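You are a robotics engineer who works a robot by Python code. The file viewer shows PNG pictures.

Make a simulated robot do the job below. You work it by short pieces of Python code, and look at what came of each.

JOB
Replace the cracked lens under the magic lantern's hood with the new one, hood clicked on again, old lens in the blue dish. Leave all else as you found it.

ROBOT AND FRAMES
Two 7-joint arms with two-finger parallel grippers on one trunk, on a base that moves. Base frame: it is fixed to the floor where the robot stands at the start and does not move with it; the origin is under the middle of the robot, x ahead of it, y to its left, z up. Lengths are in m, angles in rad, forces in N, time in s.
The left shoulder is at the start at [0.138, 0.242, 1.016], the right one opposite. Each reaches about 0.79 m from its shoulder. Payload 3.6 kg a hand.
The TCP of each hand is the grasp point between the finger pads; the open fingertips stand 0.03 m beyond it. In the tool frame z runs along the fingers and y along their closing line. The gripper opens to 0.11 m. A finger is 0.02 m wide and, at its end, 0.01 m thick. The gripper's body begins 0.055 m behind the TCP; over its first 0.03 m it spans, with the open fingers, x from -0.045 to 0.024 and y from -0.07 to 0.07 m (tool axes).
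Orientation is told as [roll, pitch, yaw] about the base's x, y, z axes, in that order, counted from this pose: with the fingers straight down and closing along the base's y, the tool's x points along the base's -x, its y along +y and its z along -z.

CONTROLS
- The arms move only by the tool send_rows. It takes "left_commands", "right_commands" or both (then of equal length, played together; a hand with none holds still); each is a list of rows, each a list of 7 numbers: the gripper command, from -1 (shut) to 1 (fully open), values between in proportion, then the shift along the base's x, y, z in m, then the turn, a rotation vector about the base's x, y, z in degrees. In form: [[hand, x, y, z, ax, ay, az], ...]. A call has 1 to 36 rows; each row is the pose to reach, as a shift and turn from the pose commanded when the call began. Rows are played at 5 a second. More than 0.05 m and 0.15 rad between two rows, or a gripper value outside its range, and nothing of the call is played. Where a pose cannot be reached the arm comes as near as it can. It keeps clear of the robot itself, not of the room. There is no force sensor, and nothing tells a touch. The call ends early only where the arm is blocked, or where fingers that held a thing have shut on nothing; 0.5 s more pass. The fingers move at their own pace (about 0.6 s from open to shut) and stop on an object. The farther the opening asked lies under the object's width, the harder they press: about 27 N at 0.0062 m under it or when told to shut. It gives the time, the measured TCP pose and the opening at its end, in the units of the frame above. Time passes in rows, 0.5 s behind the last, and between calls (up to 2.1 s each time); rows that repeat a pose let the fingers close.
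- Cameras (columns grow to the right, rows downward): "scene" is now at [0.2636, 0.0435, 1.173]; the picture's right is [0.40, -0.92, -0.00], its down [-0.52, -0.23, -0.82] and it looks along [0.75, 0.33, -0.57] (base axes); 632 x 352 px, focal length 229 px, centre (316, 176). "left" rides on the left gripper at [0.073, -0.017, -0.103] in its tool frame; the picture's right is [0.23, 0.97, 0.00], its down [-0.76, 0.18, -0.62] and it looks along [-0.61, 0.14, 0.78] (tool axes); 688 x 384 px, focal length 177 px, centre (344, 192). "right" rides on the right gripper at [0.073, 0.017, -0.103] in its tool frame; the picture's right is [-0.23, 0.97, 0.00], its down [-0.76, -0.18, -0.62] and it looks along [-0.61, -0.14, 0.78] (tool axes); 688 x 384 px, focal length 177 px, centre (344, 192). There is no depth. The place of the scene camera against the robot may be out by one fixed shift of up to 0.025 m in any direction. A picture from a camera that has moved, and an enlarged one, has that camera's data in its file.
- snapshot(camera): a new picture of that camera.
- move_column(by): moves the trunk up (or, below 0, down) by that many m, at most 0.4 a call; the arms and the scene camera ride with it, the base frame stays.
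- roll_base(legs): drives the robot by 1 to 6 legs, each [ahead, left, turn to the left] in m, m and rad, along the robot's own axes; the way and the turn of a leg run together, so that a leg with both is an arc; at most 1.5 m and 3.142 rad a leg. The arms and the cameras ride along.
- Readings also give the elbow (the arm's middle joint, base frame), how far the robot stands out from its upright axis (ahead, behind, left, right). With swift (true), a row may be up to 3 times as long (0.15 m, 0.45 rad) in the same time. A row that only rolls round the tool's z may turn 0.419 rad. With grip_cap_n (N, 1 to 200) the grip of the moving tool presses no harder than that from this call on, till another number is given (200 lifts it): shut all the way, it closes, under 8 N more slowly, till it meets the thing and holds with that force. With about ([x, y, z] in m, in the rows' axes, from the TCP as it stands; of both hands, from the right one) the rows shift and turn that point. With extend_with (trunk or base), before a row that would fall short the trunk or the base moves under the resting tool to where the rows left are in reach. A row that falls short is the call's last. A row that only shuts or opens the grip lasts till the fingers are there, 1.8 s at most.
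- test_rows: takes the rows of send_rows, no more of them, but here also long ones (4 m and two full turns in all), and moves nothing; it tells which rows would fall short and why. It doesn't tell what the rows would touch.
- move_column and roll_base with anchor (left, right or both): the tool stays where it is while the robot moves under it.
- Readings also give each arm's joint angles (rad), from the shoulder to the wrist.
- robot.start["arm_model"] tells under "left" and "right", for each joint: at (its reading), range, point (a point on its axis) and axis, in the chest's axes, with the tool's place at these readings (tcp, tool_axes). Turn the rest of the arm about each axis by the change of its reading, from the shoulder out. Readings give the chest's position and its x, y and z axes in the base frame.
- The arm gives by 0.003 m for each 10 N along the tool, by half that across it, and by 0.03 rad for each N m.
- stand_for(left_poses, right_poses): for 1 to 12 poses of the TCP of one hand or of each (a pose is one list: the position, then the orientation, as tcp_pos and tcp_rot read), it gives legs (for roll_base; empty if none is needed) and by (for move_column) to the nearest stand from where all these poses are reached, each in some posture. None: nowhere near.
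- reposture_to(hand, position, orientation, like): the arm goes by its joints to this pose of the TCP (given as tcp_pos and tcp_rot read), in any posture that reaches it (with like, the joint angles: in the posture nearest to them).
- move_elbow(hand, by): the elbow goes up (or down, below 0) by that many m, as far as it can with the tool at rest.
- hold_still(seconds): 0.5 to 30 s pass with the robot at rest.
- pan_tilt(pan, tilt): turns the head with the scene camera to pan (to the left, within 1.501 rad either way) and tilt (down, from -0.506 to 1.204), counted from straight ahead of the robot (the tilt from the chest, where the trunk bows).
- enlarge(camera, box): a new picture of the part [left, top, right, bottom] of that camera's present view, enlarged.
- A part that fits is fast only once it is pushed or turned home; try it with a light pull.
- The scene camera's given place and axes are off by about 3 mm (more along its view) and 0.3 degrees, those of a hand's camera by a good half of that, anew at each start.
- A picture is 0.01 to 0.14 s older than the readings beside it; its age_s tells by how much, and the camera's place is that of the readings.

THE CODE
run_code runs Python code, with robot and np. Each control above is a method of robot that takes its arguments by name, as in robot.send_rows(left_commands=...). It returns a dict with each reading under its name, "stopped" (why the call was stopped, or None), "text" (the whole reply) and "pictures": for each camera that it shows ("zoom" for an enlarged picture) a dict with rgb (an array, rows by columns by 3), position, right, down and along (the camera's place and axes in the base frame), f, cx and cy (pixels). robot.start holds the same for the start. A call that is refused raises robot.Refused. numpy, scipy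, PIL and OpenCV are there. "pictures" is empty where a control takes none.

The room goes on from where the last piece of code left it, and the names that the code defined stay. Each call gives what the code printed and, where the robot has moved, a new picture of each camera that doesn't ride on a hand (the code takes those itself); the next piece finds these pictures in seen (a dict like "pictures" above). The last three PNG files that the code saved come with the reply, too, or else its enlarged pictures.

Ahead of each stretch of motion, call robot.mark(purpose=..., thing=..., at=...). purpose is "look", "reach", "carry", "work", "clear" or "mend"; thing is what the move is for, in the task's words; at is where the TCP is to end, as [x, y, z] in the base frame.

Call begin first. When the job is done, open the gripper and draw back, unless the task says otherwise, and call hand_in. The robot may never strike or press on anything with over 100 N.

Request:
begin()

```text
The code runs in /workdir/runs/start0.
clock: 0.0
left_tcp_pos: [0.3884, 0.4165, 1.0251]
left_tcp_rot: [0.0, 0.0, 0.001]
left_gripper_width: 0.1099
left_joint angles: [0.635, 2.295, -0.096, 2.039, 2.861, -1.791, 0.845]
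left_elbow: [0.1059, 0.4766, 1.2231]
right_tcp_pos: [0.4553, -0.0687, 1.0027]
right_tcp_rot: [0.0, 0.001, -0.001]
right_gripper_width: 0.1101
right_joint angles: [2.454, 0.445, -1.613, 1.878, -1.686, 1.963, -2.353]
right_elbow: [0.3898, -0.3485, 1.1696]
trunk travel left (down, up): [-0.136, 0.627]
robot x, y, heading: [-0.0008, -0.001, -0.002]
stands out: [0.514, 0.27, 0.552, 0.406]
chest position: [0.1196, -0.0008, 1.0227]
chest axes: [[0.9435, 0.0, -0.3313], [0.0, 1.0, -0.0001], [0.3313, 0.0001, 0.9435]]
head pan, tilt: [0.41, 0.607]
at 0 s; pictures: scene
```

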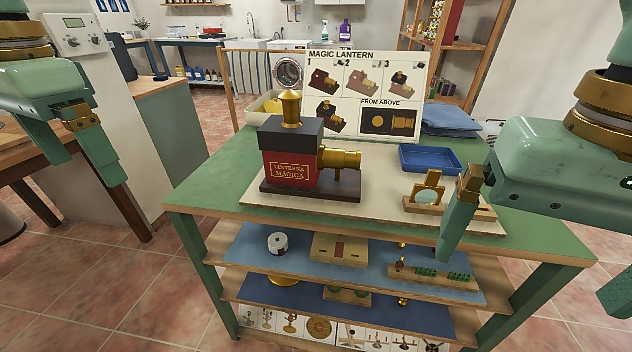

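```python
from PIL import Image
def save(p,name,scale=1):
    im=Image.fromarray(np.asarray(p['rgb']).astype('uint8'))
    if scale!=1: im=im.resize((int(im.width*scale),int(im.height*scale)),Image.LANCZOS)
    im.save(name)
print(robot.start.keys())
print({k:v for k,v in robot.start['pictures']['scene'].items() if k!='rgb'})
r=robot.enlarge(camera='scene',box=[295,40,435,145]); z1=r['pictures']['zoom']; print(z1['rgb'].shape,{k:v for k,v in z1.items() if k!='rgb'})
r=robot.enlarge(camera='scene',box=[240,80,380,215]); z2=r['pictures']['zoom']
r=robot.enlarge(camera='scene',box=[385,135,505,235]); z3=r['pictures']['zoom']
print(robot.start['arm_model'])
```

```text
dict_keys(['stopped', 'text', 'clock', 'left_tcp_pos', 'left_tcp_rot', 'left_gripper_width', 'left_joint angles', 'left_elbow', 'right_tcp_pos', 'right_tcp_rot', 'right_gripper_width', 'right_joint angles', 'right_elbow', 'trunk travel left (down, up)', 'robot x, y, heading', 'stands out', 'chest position', 'chest axes', 'head pan, tilt', 'pictures', 'arm_model'])
{'position': array([0.2636, 0.0435, 1.173 ]), 'right': array([ 3.991e-01, -9.169e-01, -1.000e-04]), 'down': array([-0.5235, -0.2278, -0.821 ]), 'along': array([ 0.7527,  0.3277, -0.571 ]), 'f': 229.0, 'cx': 316.0, 'cy': 176.0, 'age_s': 0.14}
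(352, 632, 3) {'position': array([0.2636, 0.0435, 1.173 ]), 'right': array([ 3.991e-01, -9.169e-01, -1.000e-04]), 'down': array([-0.5235, -0.2278, -0.821 ]), 'along': array([ 0.7527,  0.3277, -0.571 ]), 'f': 767.6, 'cx': 151.7, 'cy': 455.9, 'age_s': 0.14}
{'left': {'at': [0.63565, 2.29511, -0.09634, 2.03924, 2.8599, -1.79001, 0.84509], 'range': [[-1.15192, 2.96706], [-0.40143, 2.56563], [-2.56563, 2.56563], [0.03491, 2.51327], [-2.86234, 2.86234], [-2.86234, 2.86234], [-3.00197, 3.00197]], 'point': [[0.0193, 0.1735, 0.0001], [0.0193, 0.2416, 0.0001], [-0.0176, 0.3117, 0.05], [-0.079, 0.4771, 0.182], [0.0076, 0.4715, 0.2246], [0.1898, 0.4164, 0.2707], [0.2081, 0.4164, 0.2188]], 'axis': [[0.0, -1.0, -0.0001], [0.8043, 0.0, 0.5942], [0.3938, -0.7489, -0.5331], [0.3655, 0.6597, -0.6567], [-0.9303, 0.2813, -0.2353], [-0.7765, -0.5758, 0.2561], [-0.3325, -0.0008, 0.9431]], 'slides': [False, False, False, False, False, False, False], 'tcp': [0.253, 0.4166, 0.0915], 'tool_axes': [[-0.9431, -0.001, -0.3325], [-0.0012, 1.0, 0.0005], [0.3325, 0.0008, -0.9431]]}, 'right': {'at': [2.45393, 0.44488, -1.61303, 1.8778, -1.68529, 1.96384, -2.35235], 'range': [[-1.15192, 2.96706], [-0.40143, 2.56563], [-2.56563, 2.56563], [0.03491, 2.51327], [-2.86234, 2.86234], [-2.86234, 2.86234], [-3.00197, 3.00197]], 'point': [[0.0193, -0.1738, 0.0001], [0.0193, -0.2418, 0.0001], [0.0729, -0.2821, 0.0654], [0.2069, -0.3498, 0.2267], [0.2363, -0.2626, 0.2562], [0.2594, -0.0688, 0.272], [0.2776, -0.0688, 0.2201]], 'axis': [[0.0, -1.0, -0.0001], [0.7731, 0.0001, -0.6343], [0.5726, -0.4304, 0.6978], [-0.7609, 0.038, 0.6478], [0.118, 0.9897, 0.0805], [-0.4146, 0.6097, -0.6756], [0.331, -0.0001, -0.9436]], 'slides': [False, False, False, False, False, False, False], 'tcp': [0.3223, -0.0688, 0.0927], 'tool_axes':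 [[-0.9436, -0.0002, -0.331], [-0.0002, 1.0, -0.0002], [0.331, -0.0001, -0.9436]]}}
at 0 s; pictures: 002_zoom.png, 003_zoom.png, 004_zoom.png
```

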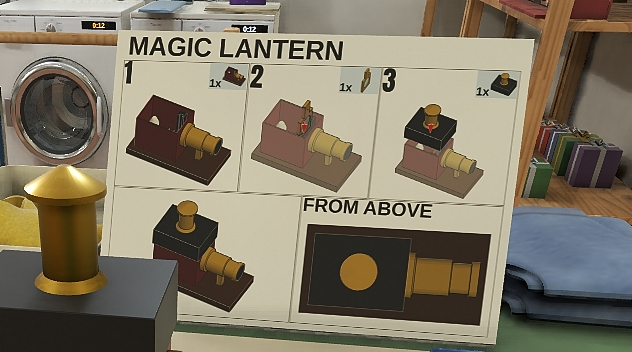

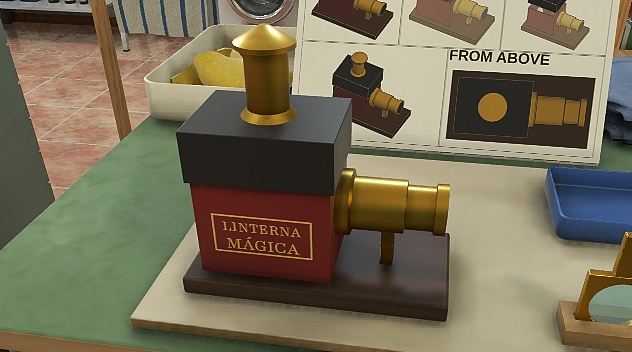

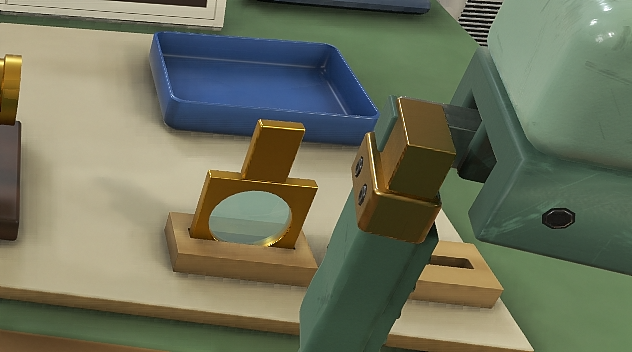

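```python
ims=[]
for b in [[305,56,345,98],[343,57,383,99],[380,58,422,100]]:
    r=robot.enlarge(camera='scene',box=b); ims.append(r['pictures']['zoom']['rgb'])
print([i.shape for i in ims])
Image.fromarray(np.vstack(ims)).save('card.png')
L0=robot.snapshot(camera='left')['pictures']['left']; R0=robot.snapshot(camera='right')['pictures']['right']
save(L0,'L0.png',2); save(R0,'R0.png',2)
S0=robot.start['pictures']['scene']
```

```text
[(352, 632, 3), (352, 632, 3), (352, 632, 3)]
at 0 s; pictures: card.png, L0.png, R0.png
```

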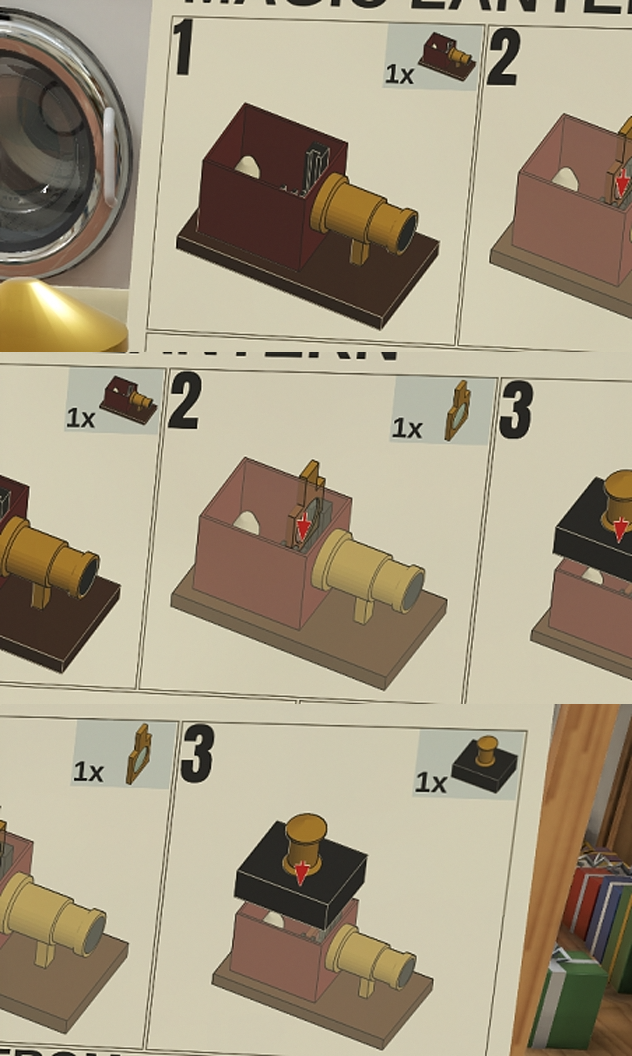

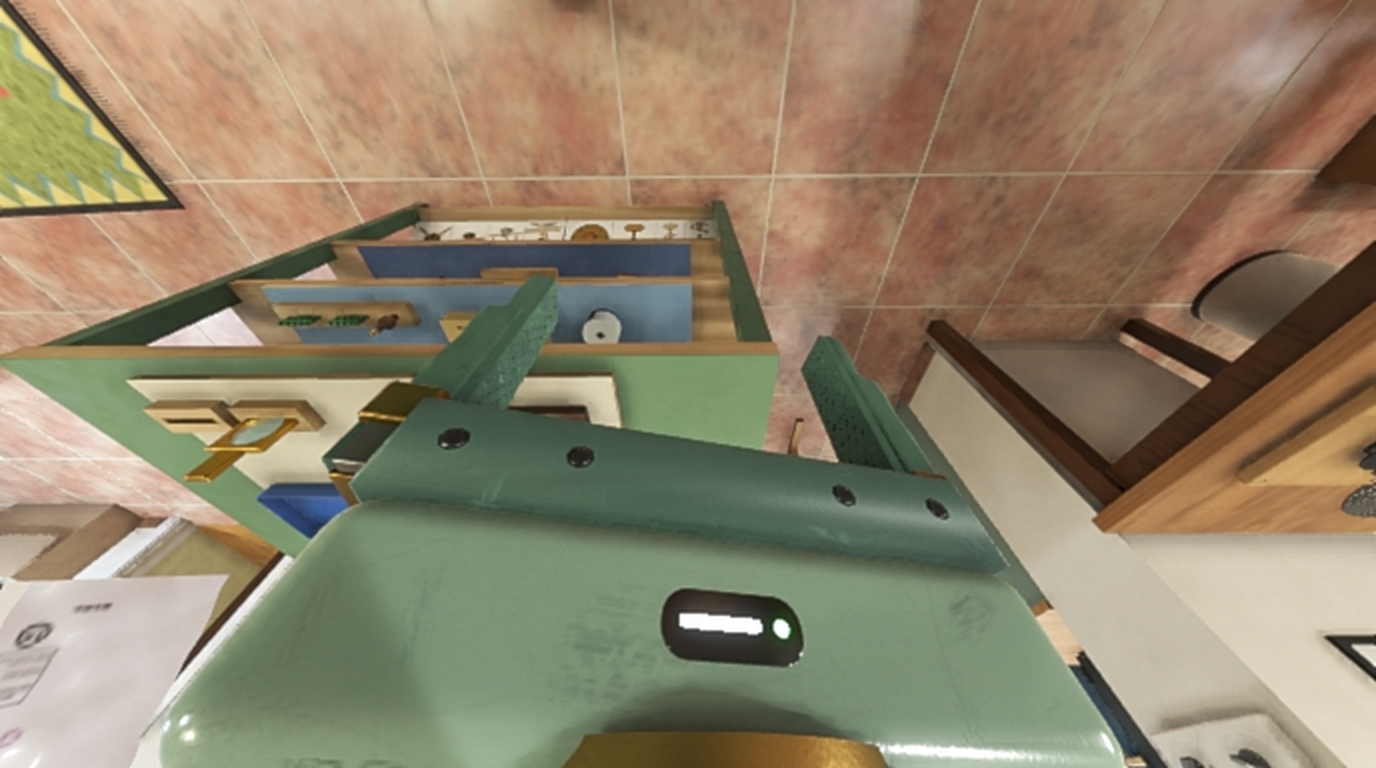

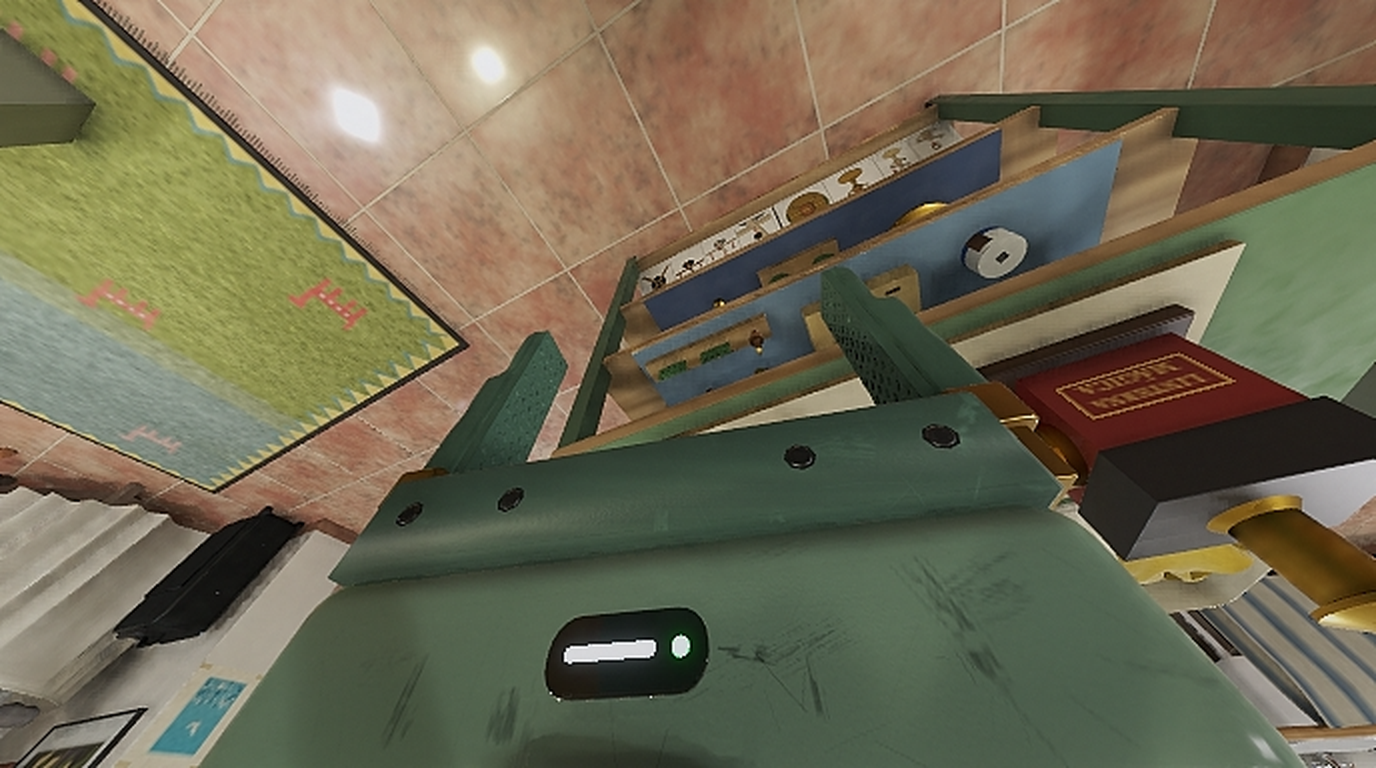

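```python
import cv2
from scipy.spatial.transform import Rotation as Rot
def ray(p,u,v):
    d=np.array(p['along'])+np.array(p['right'])*(u-p['cx'])/p['f']+np.array(p['down'])*(v-p['cy'])/p['f']
    return np.array(p['position'],float),d/np.linalg.norm(d)
def tri(obs):
    A=np.zeros((3,3));b=np.zeros(3);rs=[]
    for p,u,v in obs:
        o,d=ray(p,u,v);M=np.eye(3)-np.outer(d,d);A+=M;b+=M@o;rs.append((o,d))
    X=np.linalg.solve(A,b)
    return X.round(4),[round(float(np.linalg.norm(np.cross(X-o,d))),4) for o,d in rs]
def proj(p,X):
    d=np.array(X)-p['position'];z=d@p['along']
    return np.array([p['cx']+p['f']*(d@p['right'])/z,p['cy']+p['f']*(d@p['down'])/z])
def onz(p,u,v,z):
    o,d=ray(p,u,v);return o+d*(z-o[2])/d[2]
def zoom(cam,box):
    return robot.enlarge(camera=cam,box=box)['pictures']['zoom']
def gsave(p,name,scale=2,step=50):
    im=cv2.resize(np.asarray(p['rgb']).astype('uint8'),None,fx=scale,fy=scale,interpolation=cv2.INTER_CUBIC)
    Image.fromarray(im).save(name)
zs=zoom('scene',[225,80,385,215]); gsave(zs,'a.png')
zr=zoom('right',[490,105,688,325]); gsave(zr,'b.png')
zl=zoom('left',[50,170,190,270]); gsave(zl,'c.png')
for z in (zs,zr,zl): print(z['rgb'].shape,{k:v for k,v in z.items() if k!='rgb'})
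```

```text
(352, 632, 3) {'position': array([0.2636, 0.0435, 1.173 ]), 'right': array([ 3.991e-01, -9.169e-01, -1.000e-04]), 'down': array([-0.5235, -0.2278, -0.821 ]), 'along': array([ 0.7527,  0.3277, -0.571 ]), 'f': 597.0, 'cx': 344.7, 'cy': 250.3, 'age_s': 0.14}
(384, 688, 3) {'position': array([ 0.383 , -0.0493,  1.1044]), 'right': array([ 0.2254,  0.9743, -0.0014]), 'down': array([ 0.7632, -0.1757,  0.6218]), 'along': array([ 0.6055, -0.1412, -0.7831]), 'f': 308.5, 'cx': 87.6, 'cy': 151.9, 'age_s': 0.125}
(384, 688, 3) {'position': array([0.3169, 0.3995, 1.1278]), 'right': array([-0.2281,  0.9736,  0.0011]), 'down': array([0.7622, 0.1779, 0.6224]), 'along': array([ 0.6058,  0.1428, -0.7827]), 'f': 678.7, 'cx': 1204.2, 'cy': 84.5, 'age_s': 0.128}
at 0 s; pictures: a.png, b.png, c.png
```

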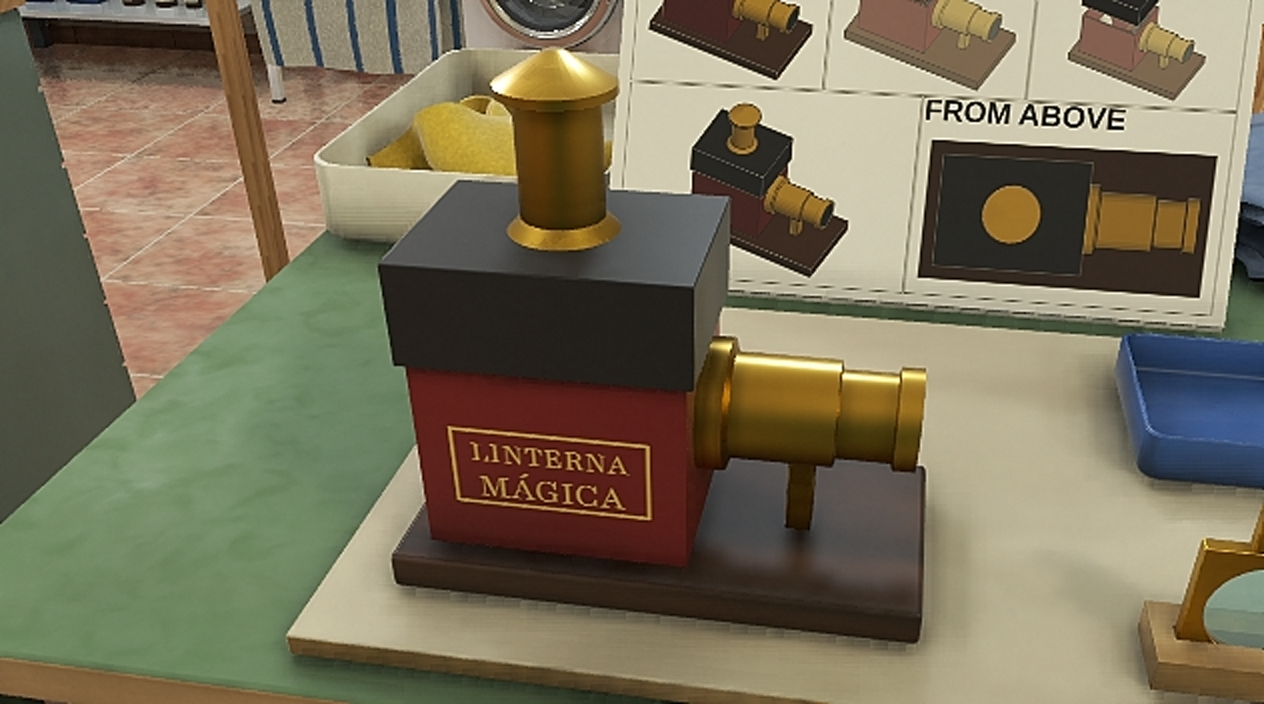

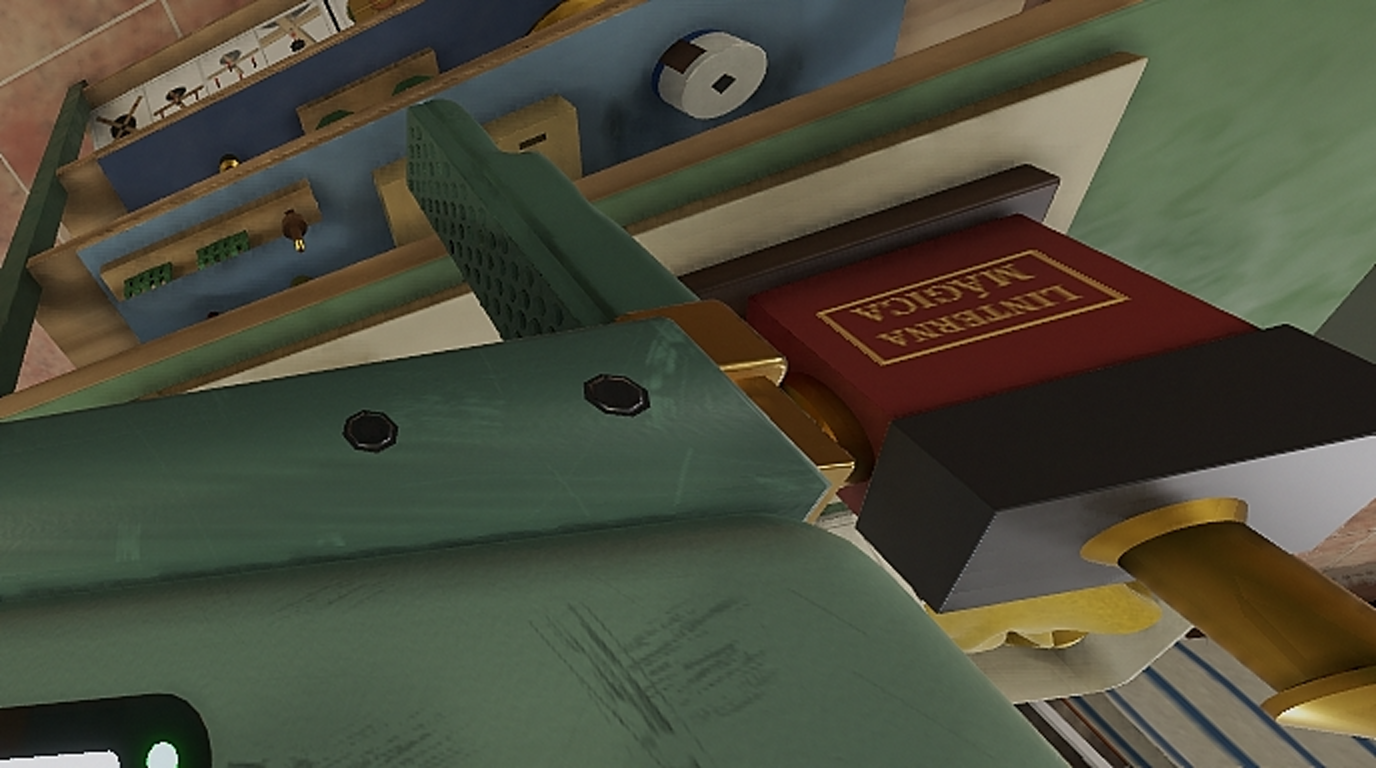

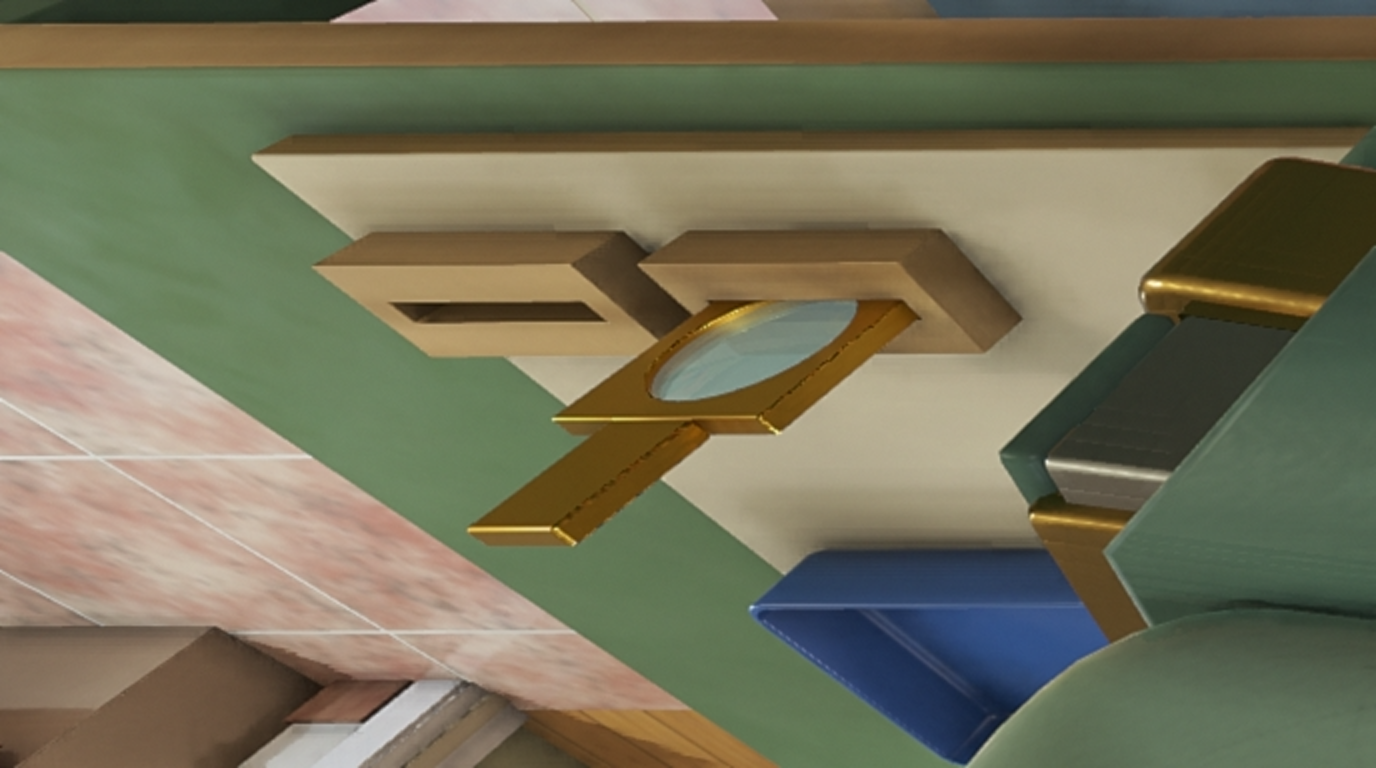

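```python
zs2=zoom('scene',[395,160,515,240]); gsave(zs2,'a.png')
zl2=zoom('left',[240,155,400,245]); gsave(zl2,'b.png')
zs3=zoom('scene',[150,170,270,230]); gsave(zs3,'c.png')
```

```text
at 0 s; pictures: a.png, b.png, c.png
```

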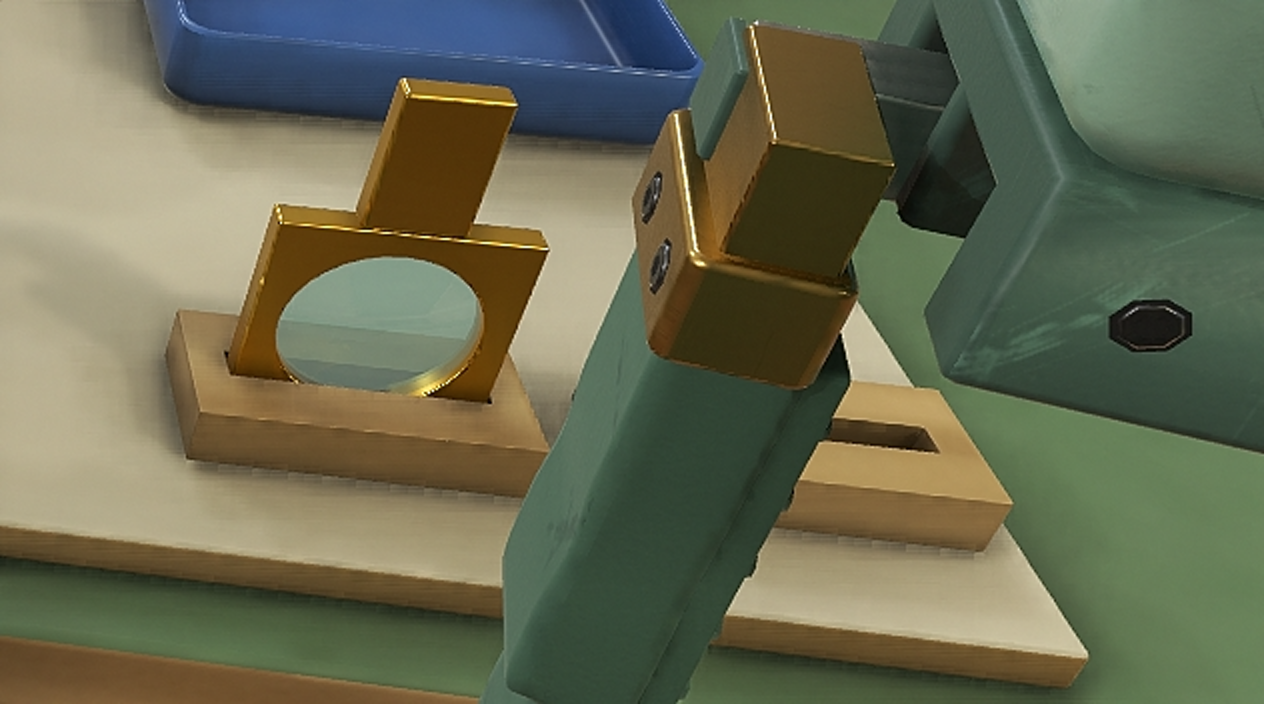

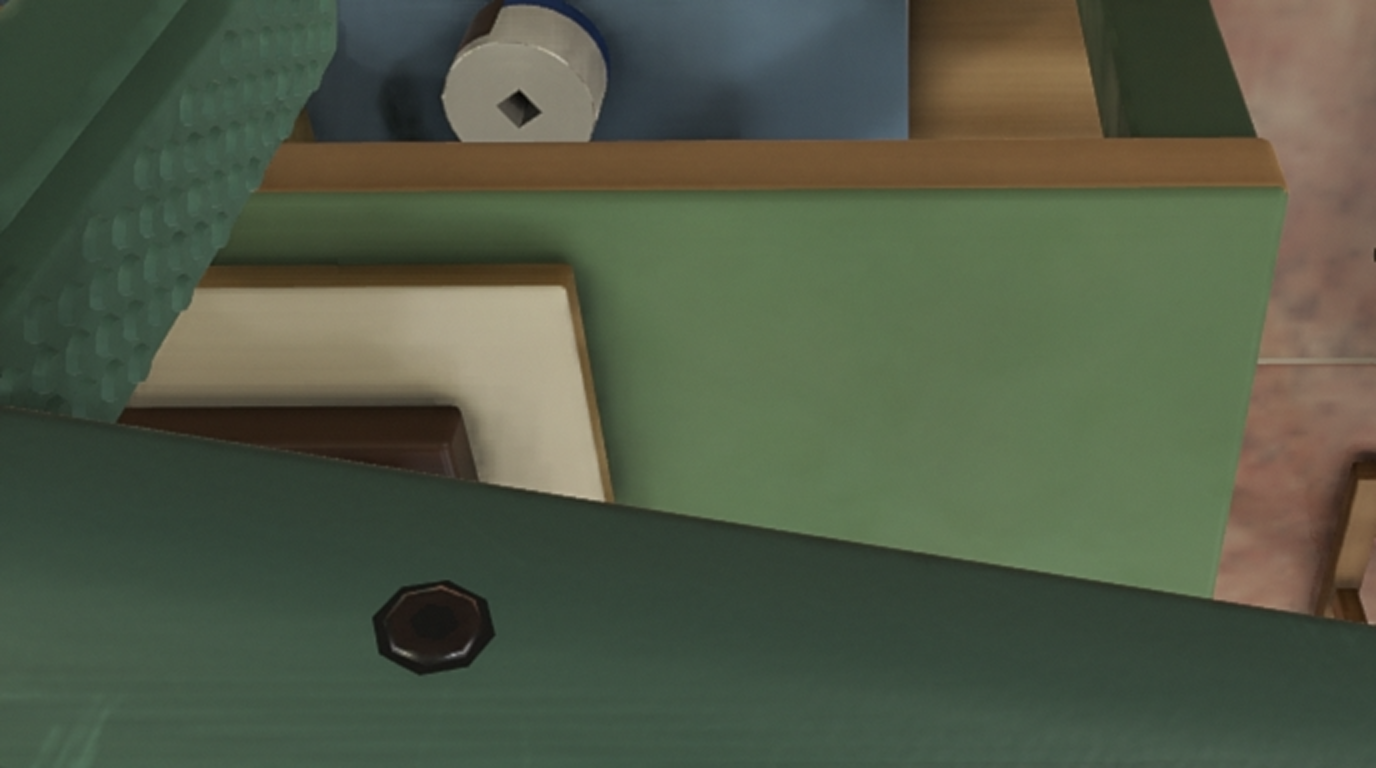

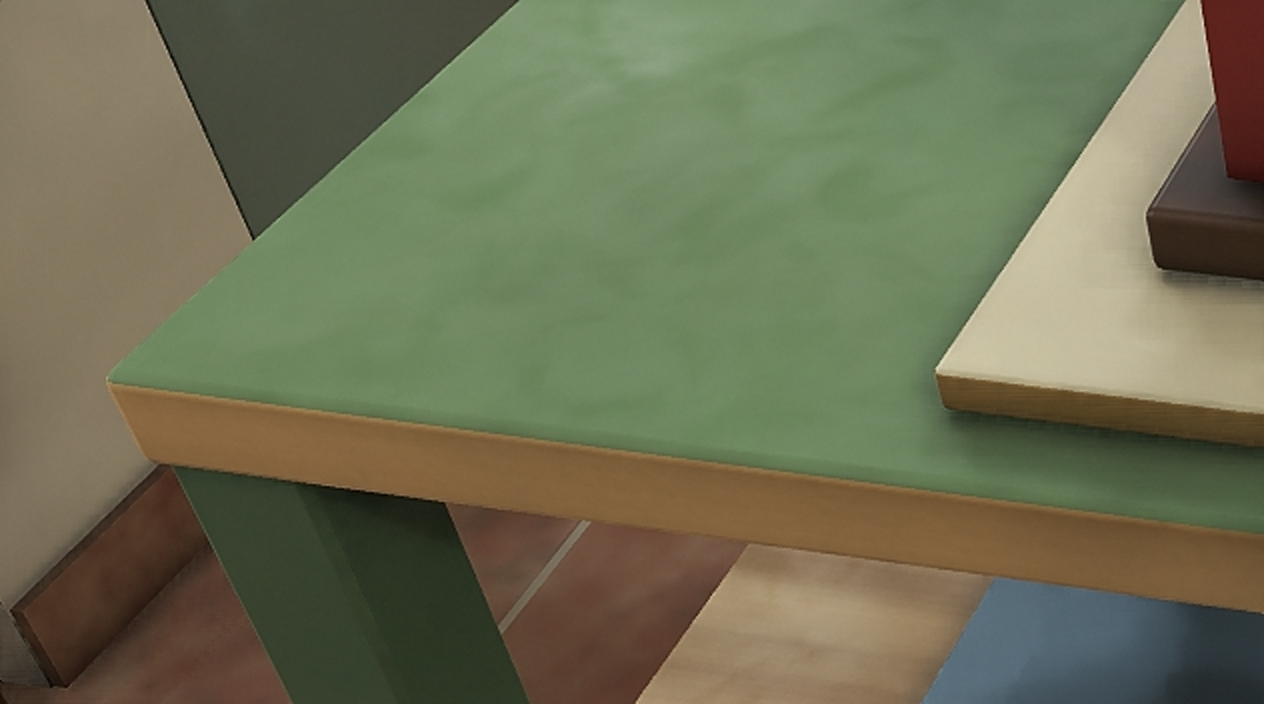

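```python
from scipy.optimize import least_squares
def h(p,u,v,s=2): return (p,(u+.5)/s,(v+.5)/s)
pts={
'matFL':[h(zs3,937,372),h(zr,1146,58),h(zl2,566,287)],
'matFR':[h(zs2,1087,656),h(zl,252,157)],
'tabFL':[h(zs3,107,381),h(zl2,1286,189)],
'baseFLbot':[h(zs3,1156,266),h(zr,1030,164),h(zl2,458,407)],
'baseFLtop':[h(zs3,1148,214),h(zr,1059,179),h(zl2,449,447)],
'hoodFRtop':[h(zs,695,286),h(zr,996,511)],
'hoodBRtop':[h(zs,729,197),h(zr,941,612)],
'hoodFRbot':[h(zs,692,391),h(zr,893,419)],
'hoodFLbot':[h(zs,394,365),h(zr,1287,324)],
'bodyFLbot':[h(zs,432,539),h(zr,1020,213)],
'lab1':[h(zs,449,427),h(zr,1129,298)],
'lab2':[h(zs,650,446),h(zr,880,363)],
'lab3':[h(zs,650,519),h(zr,818,315)],
'lab4':[h(zs,458,501),h(zr,1034,251)],
'blk1FLtop':[h(zs2,198,414),h(zl,899,263)],
'blk1FLbot':[h(zs2,188,458),h(zl,941,229)],
'blk1BLtop':[h(zs2,178,310),h(zl,982,352)],
'blk2FRtop':[h(zs2,1012,503),h(zl,313,266)],
'blk2BRtop':[h(zs2,939,389),h(zl,430,356)],
'lensFL':[h(zs2,279,222),h(zl,760,418)],
'lensFR':[h(zs2,548,249),h(zl,553,419)],
'tabFL_':[h(zs2,409,96),h(zl,555,529)],
'tabFR_':[h(zs2,516,104),h(zl,468,530)],
}
names=list(pts)
def camid(p):
    return 0 if abs(p['position'][2]-1.173)<1e-3 else (1 if p['position'][1]>0.2 else 2)
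def corr(p,c):
    q=dict(p);R=Rot.from_rotvec(c[3:]).as_matrix()
    q['position']=p['position']+c[:3]
    for k in('right','down','along'): q[k]=R@p[k]
    return q
def res(x):
    C=x[:18].reshape(3,6);P=x[18:].reshape(-1,3);r=[]
    for n,X in zip(names,P):
        for p,u,v in pts[n]:
            r+=list((proj(corr(p,C[camid(p)]),X)-[u,v])/p['f']/0.001)
    r+=list(C[0,:3]/0.015)+list(C[0,3:]/0.004)
    for i in(1,2): r+=list(C[i,:3]/0.0015)+list(C[i,3:]/0.0025)
    return np.array(r)
x0=np.r_[np.zeros(18),np.concatenate([tri(pts[n])[0] for n in names])]
s=least_squares(res,x0)
C=s.x[:18].reshape(3,6);P=dict(zip(names,s.x[18:].reshape(-1,3)))
print(C.round(4),s.cost)
for n in names: print(n,P[n].round(4))
```

```text
[[ 0.0164  0.005  -0.015   0.0016  0.0008  0.0008]
 [-0.001  -0.0001  0.     -0.0011  0.0002 -0.0001]
 [ 0.0008  0.0001  0.0001  0.0005 -0.0004 -0.0014]] 7.160152450087454
matFL [0.5733 0.3704 0.8085]
matFR [ 0.7068 -0.1725  0.8071]
tabFL [0.5067 0.5502 0.7975]
baseFLbot [0.6202 0.3453 0.8122]
baseFLtop [0.622  0.3461 0.8258]
hoodFRtop [0.6632 0.2136 0.9666]
hoodBRtop [0.7539 0.2364 0.9667]
hoodFRbot [0.6624 0.2145 0.921 ]
hoodFLbot [0.6336 0.3369 0.9211]
bodyFLbot [0.6371 0.3342 0.8292]
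lab1 [0.6387 0.3173 0.8927]
lab2 [0.6622 0.2337 0.8901]
lab3 [0.6635 0.235  0.8522]
lab4 [0.64   0.3187 0.854 ]
blk1FLtop [0.6899 0.0187 0.8242]
blk1FLbot [0.6905 0.018  0.8086]
blk1BLtop [0.7274 0.0277 0.8247]
blk2FRtop [ 0.7334 -0.1565  0.8233]
blk2BRtop [ 0.7718 -0.1476  0.8234]
lensFL [0.7088 0.0124 0.8709]
lensFR [ 0.7232 -0.0455  0.8706]
tabFL_ [ 0.7142 -0.0061  0.908 ]
tabFR_ [ 0.7193 -0.0279  0.9084]
at 0 s; pictures: none, as the robot has not moved
```

```python
zc=zoom('scene',[255,84,330,135]); gsave(zc,'a.png')
zd=zoom('scene',[390,135,475,185]); gsave(zd,'b.png')
zr2=zoom('right',[590,235,688,325]); gsave(zr2,'c.png')
```

```text
at 0 s; pictures: a.png, b.png, c.png
```

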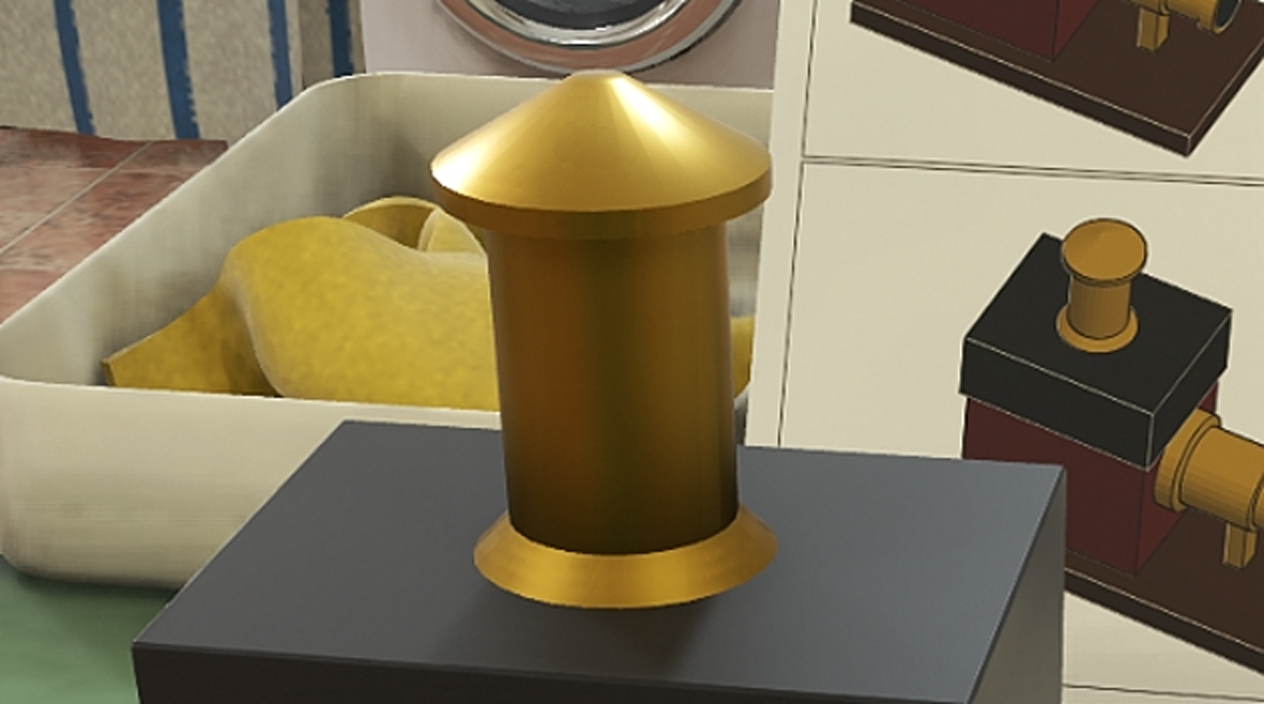

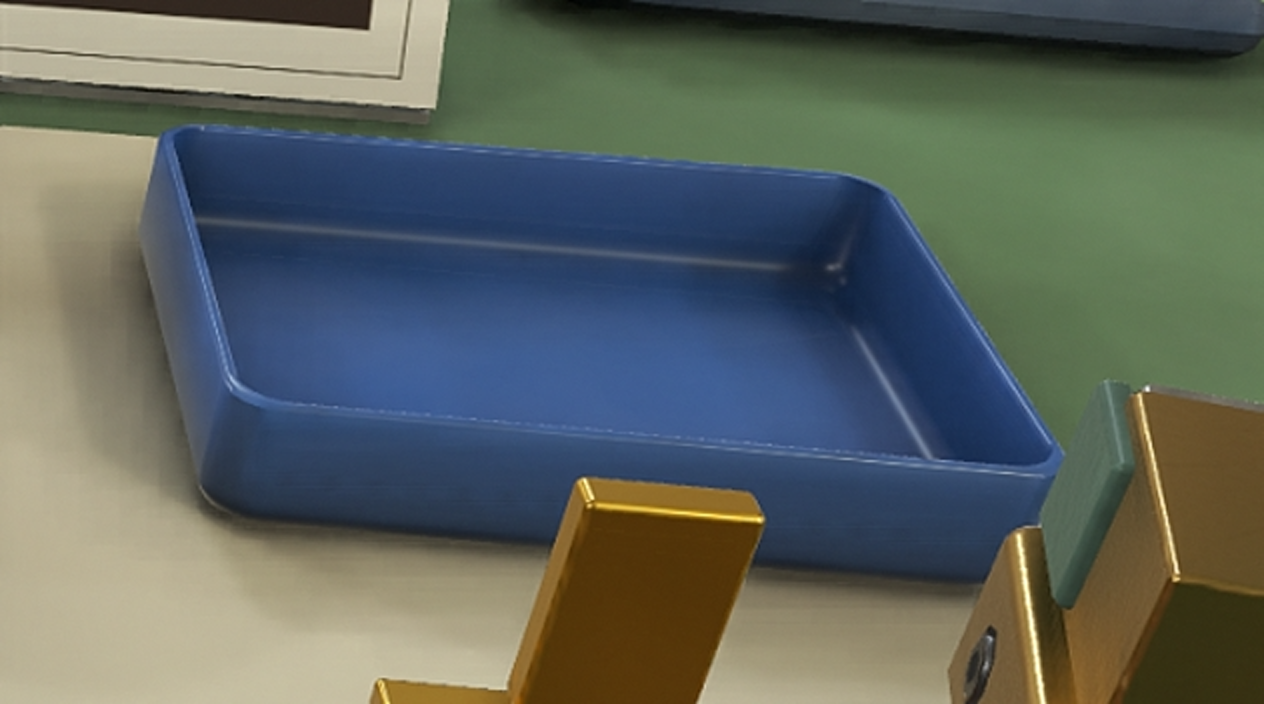

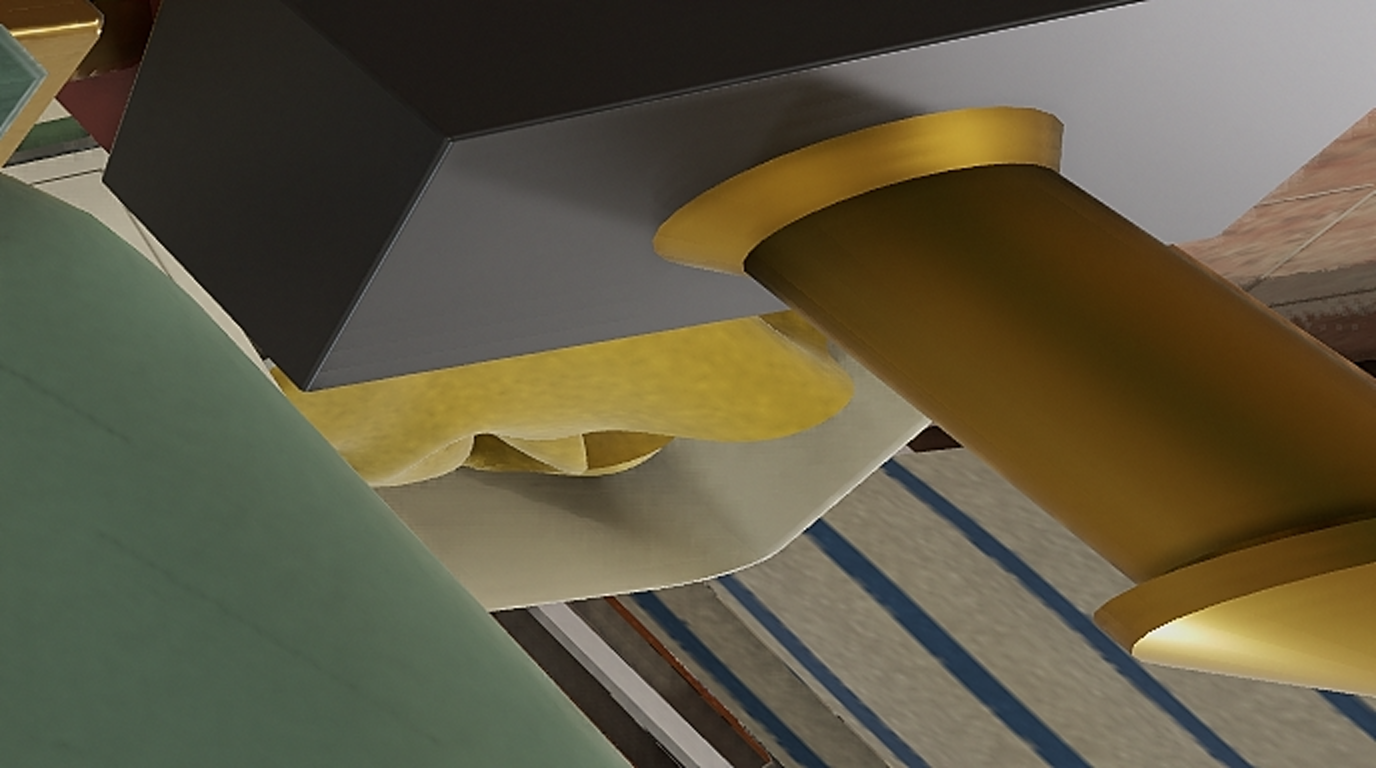

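```python
np.set_printoptions(precision=4,suppress=True,linewidth=150)
TH=np.radians(13.7);U=np.array([np.cos(TH),np.sin(TH),0]);V=np.array([-np.sin(TH),np.cos(TH),0]);Z=np.array([0,0,1.])
def T(X): X=np.asarray(X);return np.array([X@U,X@V,X[2]])
def W(u,v,z): return u*U+v*V+z*Z
for n in names: print(n,T(P[n]))
c=corr(zc,C[0])
for n,(a,b) in dict(FL=(133,645),BL=(345,421),BR=(1063,467),flL=(474,555),flR=(777,544)).items(): print(n,T(onz(*h(c,a,b),0.9666)))
ch=(onz(*h(c,474,555),0.9666)+onz(*h(c,777,544),0.9666))/2; print('chimney',ch,T(ch))
def onplane(p,u,v,X0,n):
    o,d=ray(p,u,v);return o+d*((X0-o)@n)/(d@n)
n_=ch-c['position'];n_[2]=0
for n,(a,b) in dict(capL=(431,168),capR=(771,158),capLb=(434,195),cylL=(489,260),cylR=(727,255),cylLb=(509,515),cylRb=(738,510),top=(598,73)).items(): print(n,T(onplane(*h(c,a,b),ch,n_)))
d=corr(zd,C[0])
b0=onz(*h(d,400,534),0.808);print('dish bottom front',T(b0))
t0=onplane(*h(d,430,414),b0,U);print('rim',T(t0))
for a,b in[(228,400),(163,123),(878,174),(1075,470)]: print(T(onz(*h(d,a,b),t0[2])))
s0=corr(S0,C[0])
print('card bottom R',T(onz(*h(d,432,120),0.7975)),'tray front',T(onz(*h(corr(zs,C[0]),345,238),0.7975)))
print('card top R',T(onplane(s0,431,52,onz(*h(d,432,120),0.7975)+0.05*U,U)))
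```

```text
matFL [0.6447 0.2241 0.8085]
matFR [ 0.6458 -0.3349  0.8071]
tabFL [0.6226 0.4145 0.7975]
baseFLbot [0.6843 0.1886 0.8122]
baseFLtop [0.6863 0.1889 0.8258]
hoodFRtop [0.6949 0.0504 0.9666]
hoodBRtop [0.7885 0.0511 0.9667]
hoodFRbot [0.6944 0.0515 0.921 ]
hoodFLbot [0.6954 0.1773 0.9211]
bodyFLbot [0.6981 0.1738 0.8292]
lab1 [0.6957 0.157  0.8927]
lab2 [0.6987 0.0702 0.8901]
lab3 [0.7003 0.0712 0.8522]
lab4 [0.6973 0.158  0.854 ]
blk1FLtop [ 0.6747 -0.1452  0.8242]
blk1FLbot [ 0.6751 -0.1461  0.8086]
blk1BLtop [ 0.7133 -0.1454  0.8247]
blk2FRtop [ 0.6755 -0.3257  0.8233]
blk2BRtop [ 0.7149 -0.3262  0.8234]
lensFL [ 0.6916 -0.1558  0.8709]
lensFR [ 0.6918 -0.2155  0.8706]
tabFL_ [ 0.6924 -0.1751  0.908 ]
tabFR_ [ 0.6922 -0.1974  0.9084]
FL [0.6937 0.1765 0.9666]
BL [0.7898 0.1765 0.9666]
BR [0.7888 0.0509 0.9666]
flL [0.7356 0.1368 0.9666]
flR [0.7479 0.0908 0.9666]
chimney [0.6937 0.2862 0.9666] [0.7418 0.1138 0.9666]
capL [0.7349 0.1375 1.0264]
capR [0.7487 0.0897 1.0263]
capLb [0.7349 0.1375 1.0225]
cylL [0.7369 0.1306 1.0128]
cylR [0.7467 0.0966 1.0122]
cylLb [0.7368 0.1309 0.9731]
cylRb [0.7468 0.0966 0.9723]
top [0.7419 0.1134 1.0391]
dish bottom front [ 0.8394 -0.1986  0.808 ]
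rim [ 0.8394 -0.1975  0.8352]
[ 0.8382 -0.1607  0.8352]
[ 0.9558 -0.1627  0.8352]
[ 0.9566 -0.3098  0.8352]
[ 0.839  -0.3105  0.8352]
card bottom R [ 1.0471 -0.2447  0.7975] tray front [1.0989 0.3934 0.7975]
card top R [ 1.0971 -0.2232  1.0716]
at 0 s; pictures: none, as the robot has not moved
```

```python
R0m=np.diag([-1.,1,-1])
def Rm(rpy): return Rot.from_euler('xyz',rpy).as_matrix()@R0m
def rpy(R): return Rot.from_matrix(R@R0m).as_euler('xyz')
AM=robot.start['arm_model']
def fk(hand,q,full=False):
    m=AM[hand];R=np.eye(3);t=np.zeros(3);js=[]
    for i in range(7):
        a=np.array(m['axis'][i]);p=np.array(m['point'][i]);js.append(R@p+t)
        Ri=Rot.from_rotvec(a/np.linalg.norm(a)*(q[i]-m['at'][i])).as_matrix()
        t=R@(p-Ri@p)+t;R=R@Ri
    out=(R@np.array(m['tcp'])+t,R@np.array(m['tool_axes']).T)
    return out+(js,) if full else out
st=robot.start
def chest(st): return np.array(st['chest position']),np.array(st['chest axes']).T
cp,cR=chest(st)
for hd in('left','right'):
    p,R,js=fk(hd,st[hd+'_joint angles'],True);print(cp+cR@p,rpy(cR@R));print(np.array([cp+cR@j for j in js]))
d=np.radians
def pose(u,v,z,r,p,y): return list(map(float,W(u,v,z)))+[d(r),d(p),d(y)+TH]
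Lp=[pose(.742,.114,.998,0,-70,-30),pose(.742,.114,1.07,0,-70,-30),pose(.72,.32,1.07,0,-70,-30)]
Rp=[pose(.742,.07,.95,0,0,0),pose(.742,.07,1.06,0,0,0),pose(.695,-.186,.91,0,0,90),pose(.9,-.235,.9,0,0,90)]
print(robot.stand_for(left_poses=Lp,right_poses=Rp)['text'])
print(robot.stand_for(right_poses=[pose(.9,-.27,.86,0,-50,90)])['text'])
```

```text
[0.3885 0.4157 1.0251] [ 0.0003 -0.0001  0.0004]
[[0.1378 0.1727 1.0164]
 [0.1378 0.2408 1.0164]
 [0.1196 0.3109 1.0757]
 [0.1055 0.4763 1.2205]
 [0.2013 0.4707 1.232 ]
 [0.3885 0.4156 1.2151]
 [0.3885 0.4156 1.1601]]
[ 0.4546 -0.0695  1.0034] [ 0.0002 -0.001   0.0014]
[[ 0.1378 -0.1746  1.0164]
 [ 0.1378 -0.2426  1.0164]
 [ 0.21   -0.2829  1.0603]
 [ 0.3899 -0.3506  1.1681]
 [ 0.4274 -0.2634  1.1862]
 [ 0.4544 -0.0696  1.1934]
 [ 0.4545 -0.0696  1.1384]]
legs: [[0.225, 0.075, 0.0], [0.0, 0.0, 0.524]]
by: 0.0
legs: [[0.375, 0.0, 0.0]]
by: 0.0
at 0 s; pictures: scene
```

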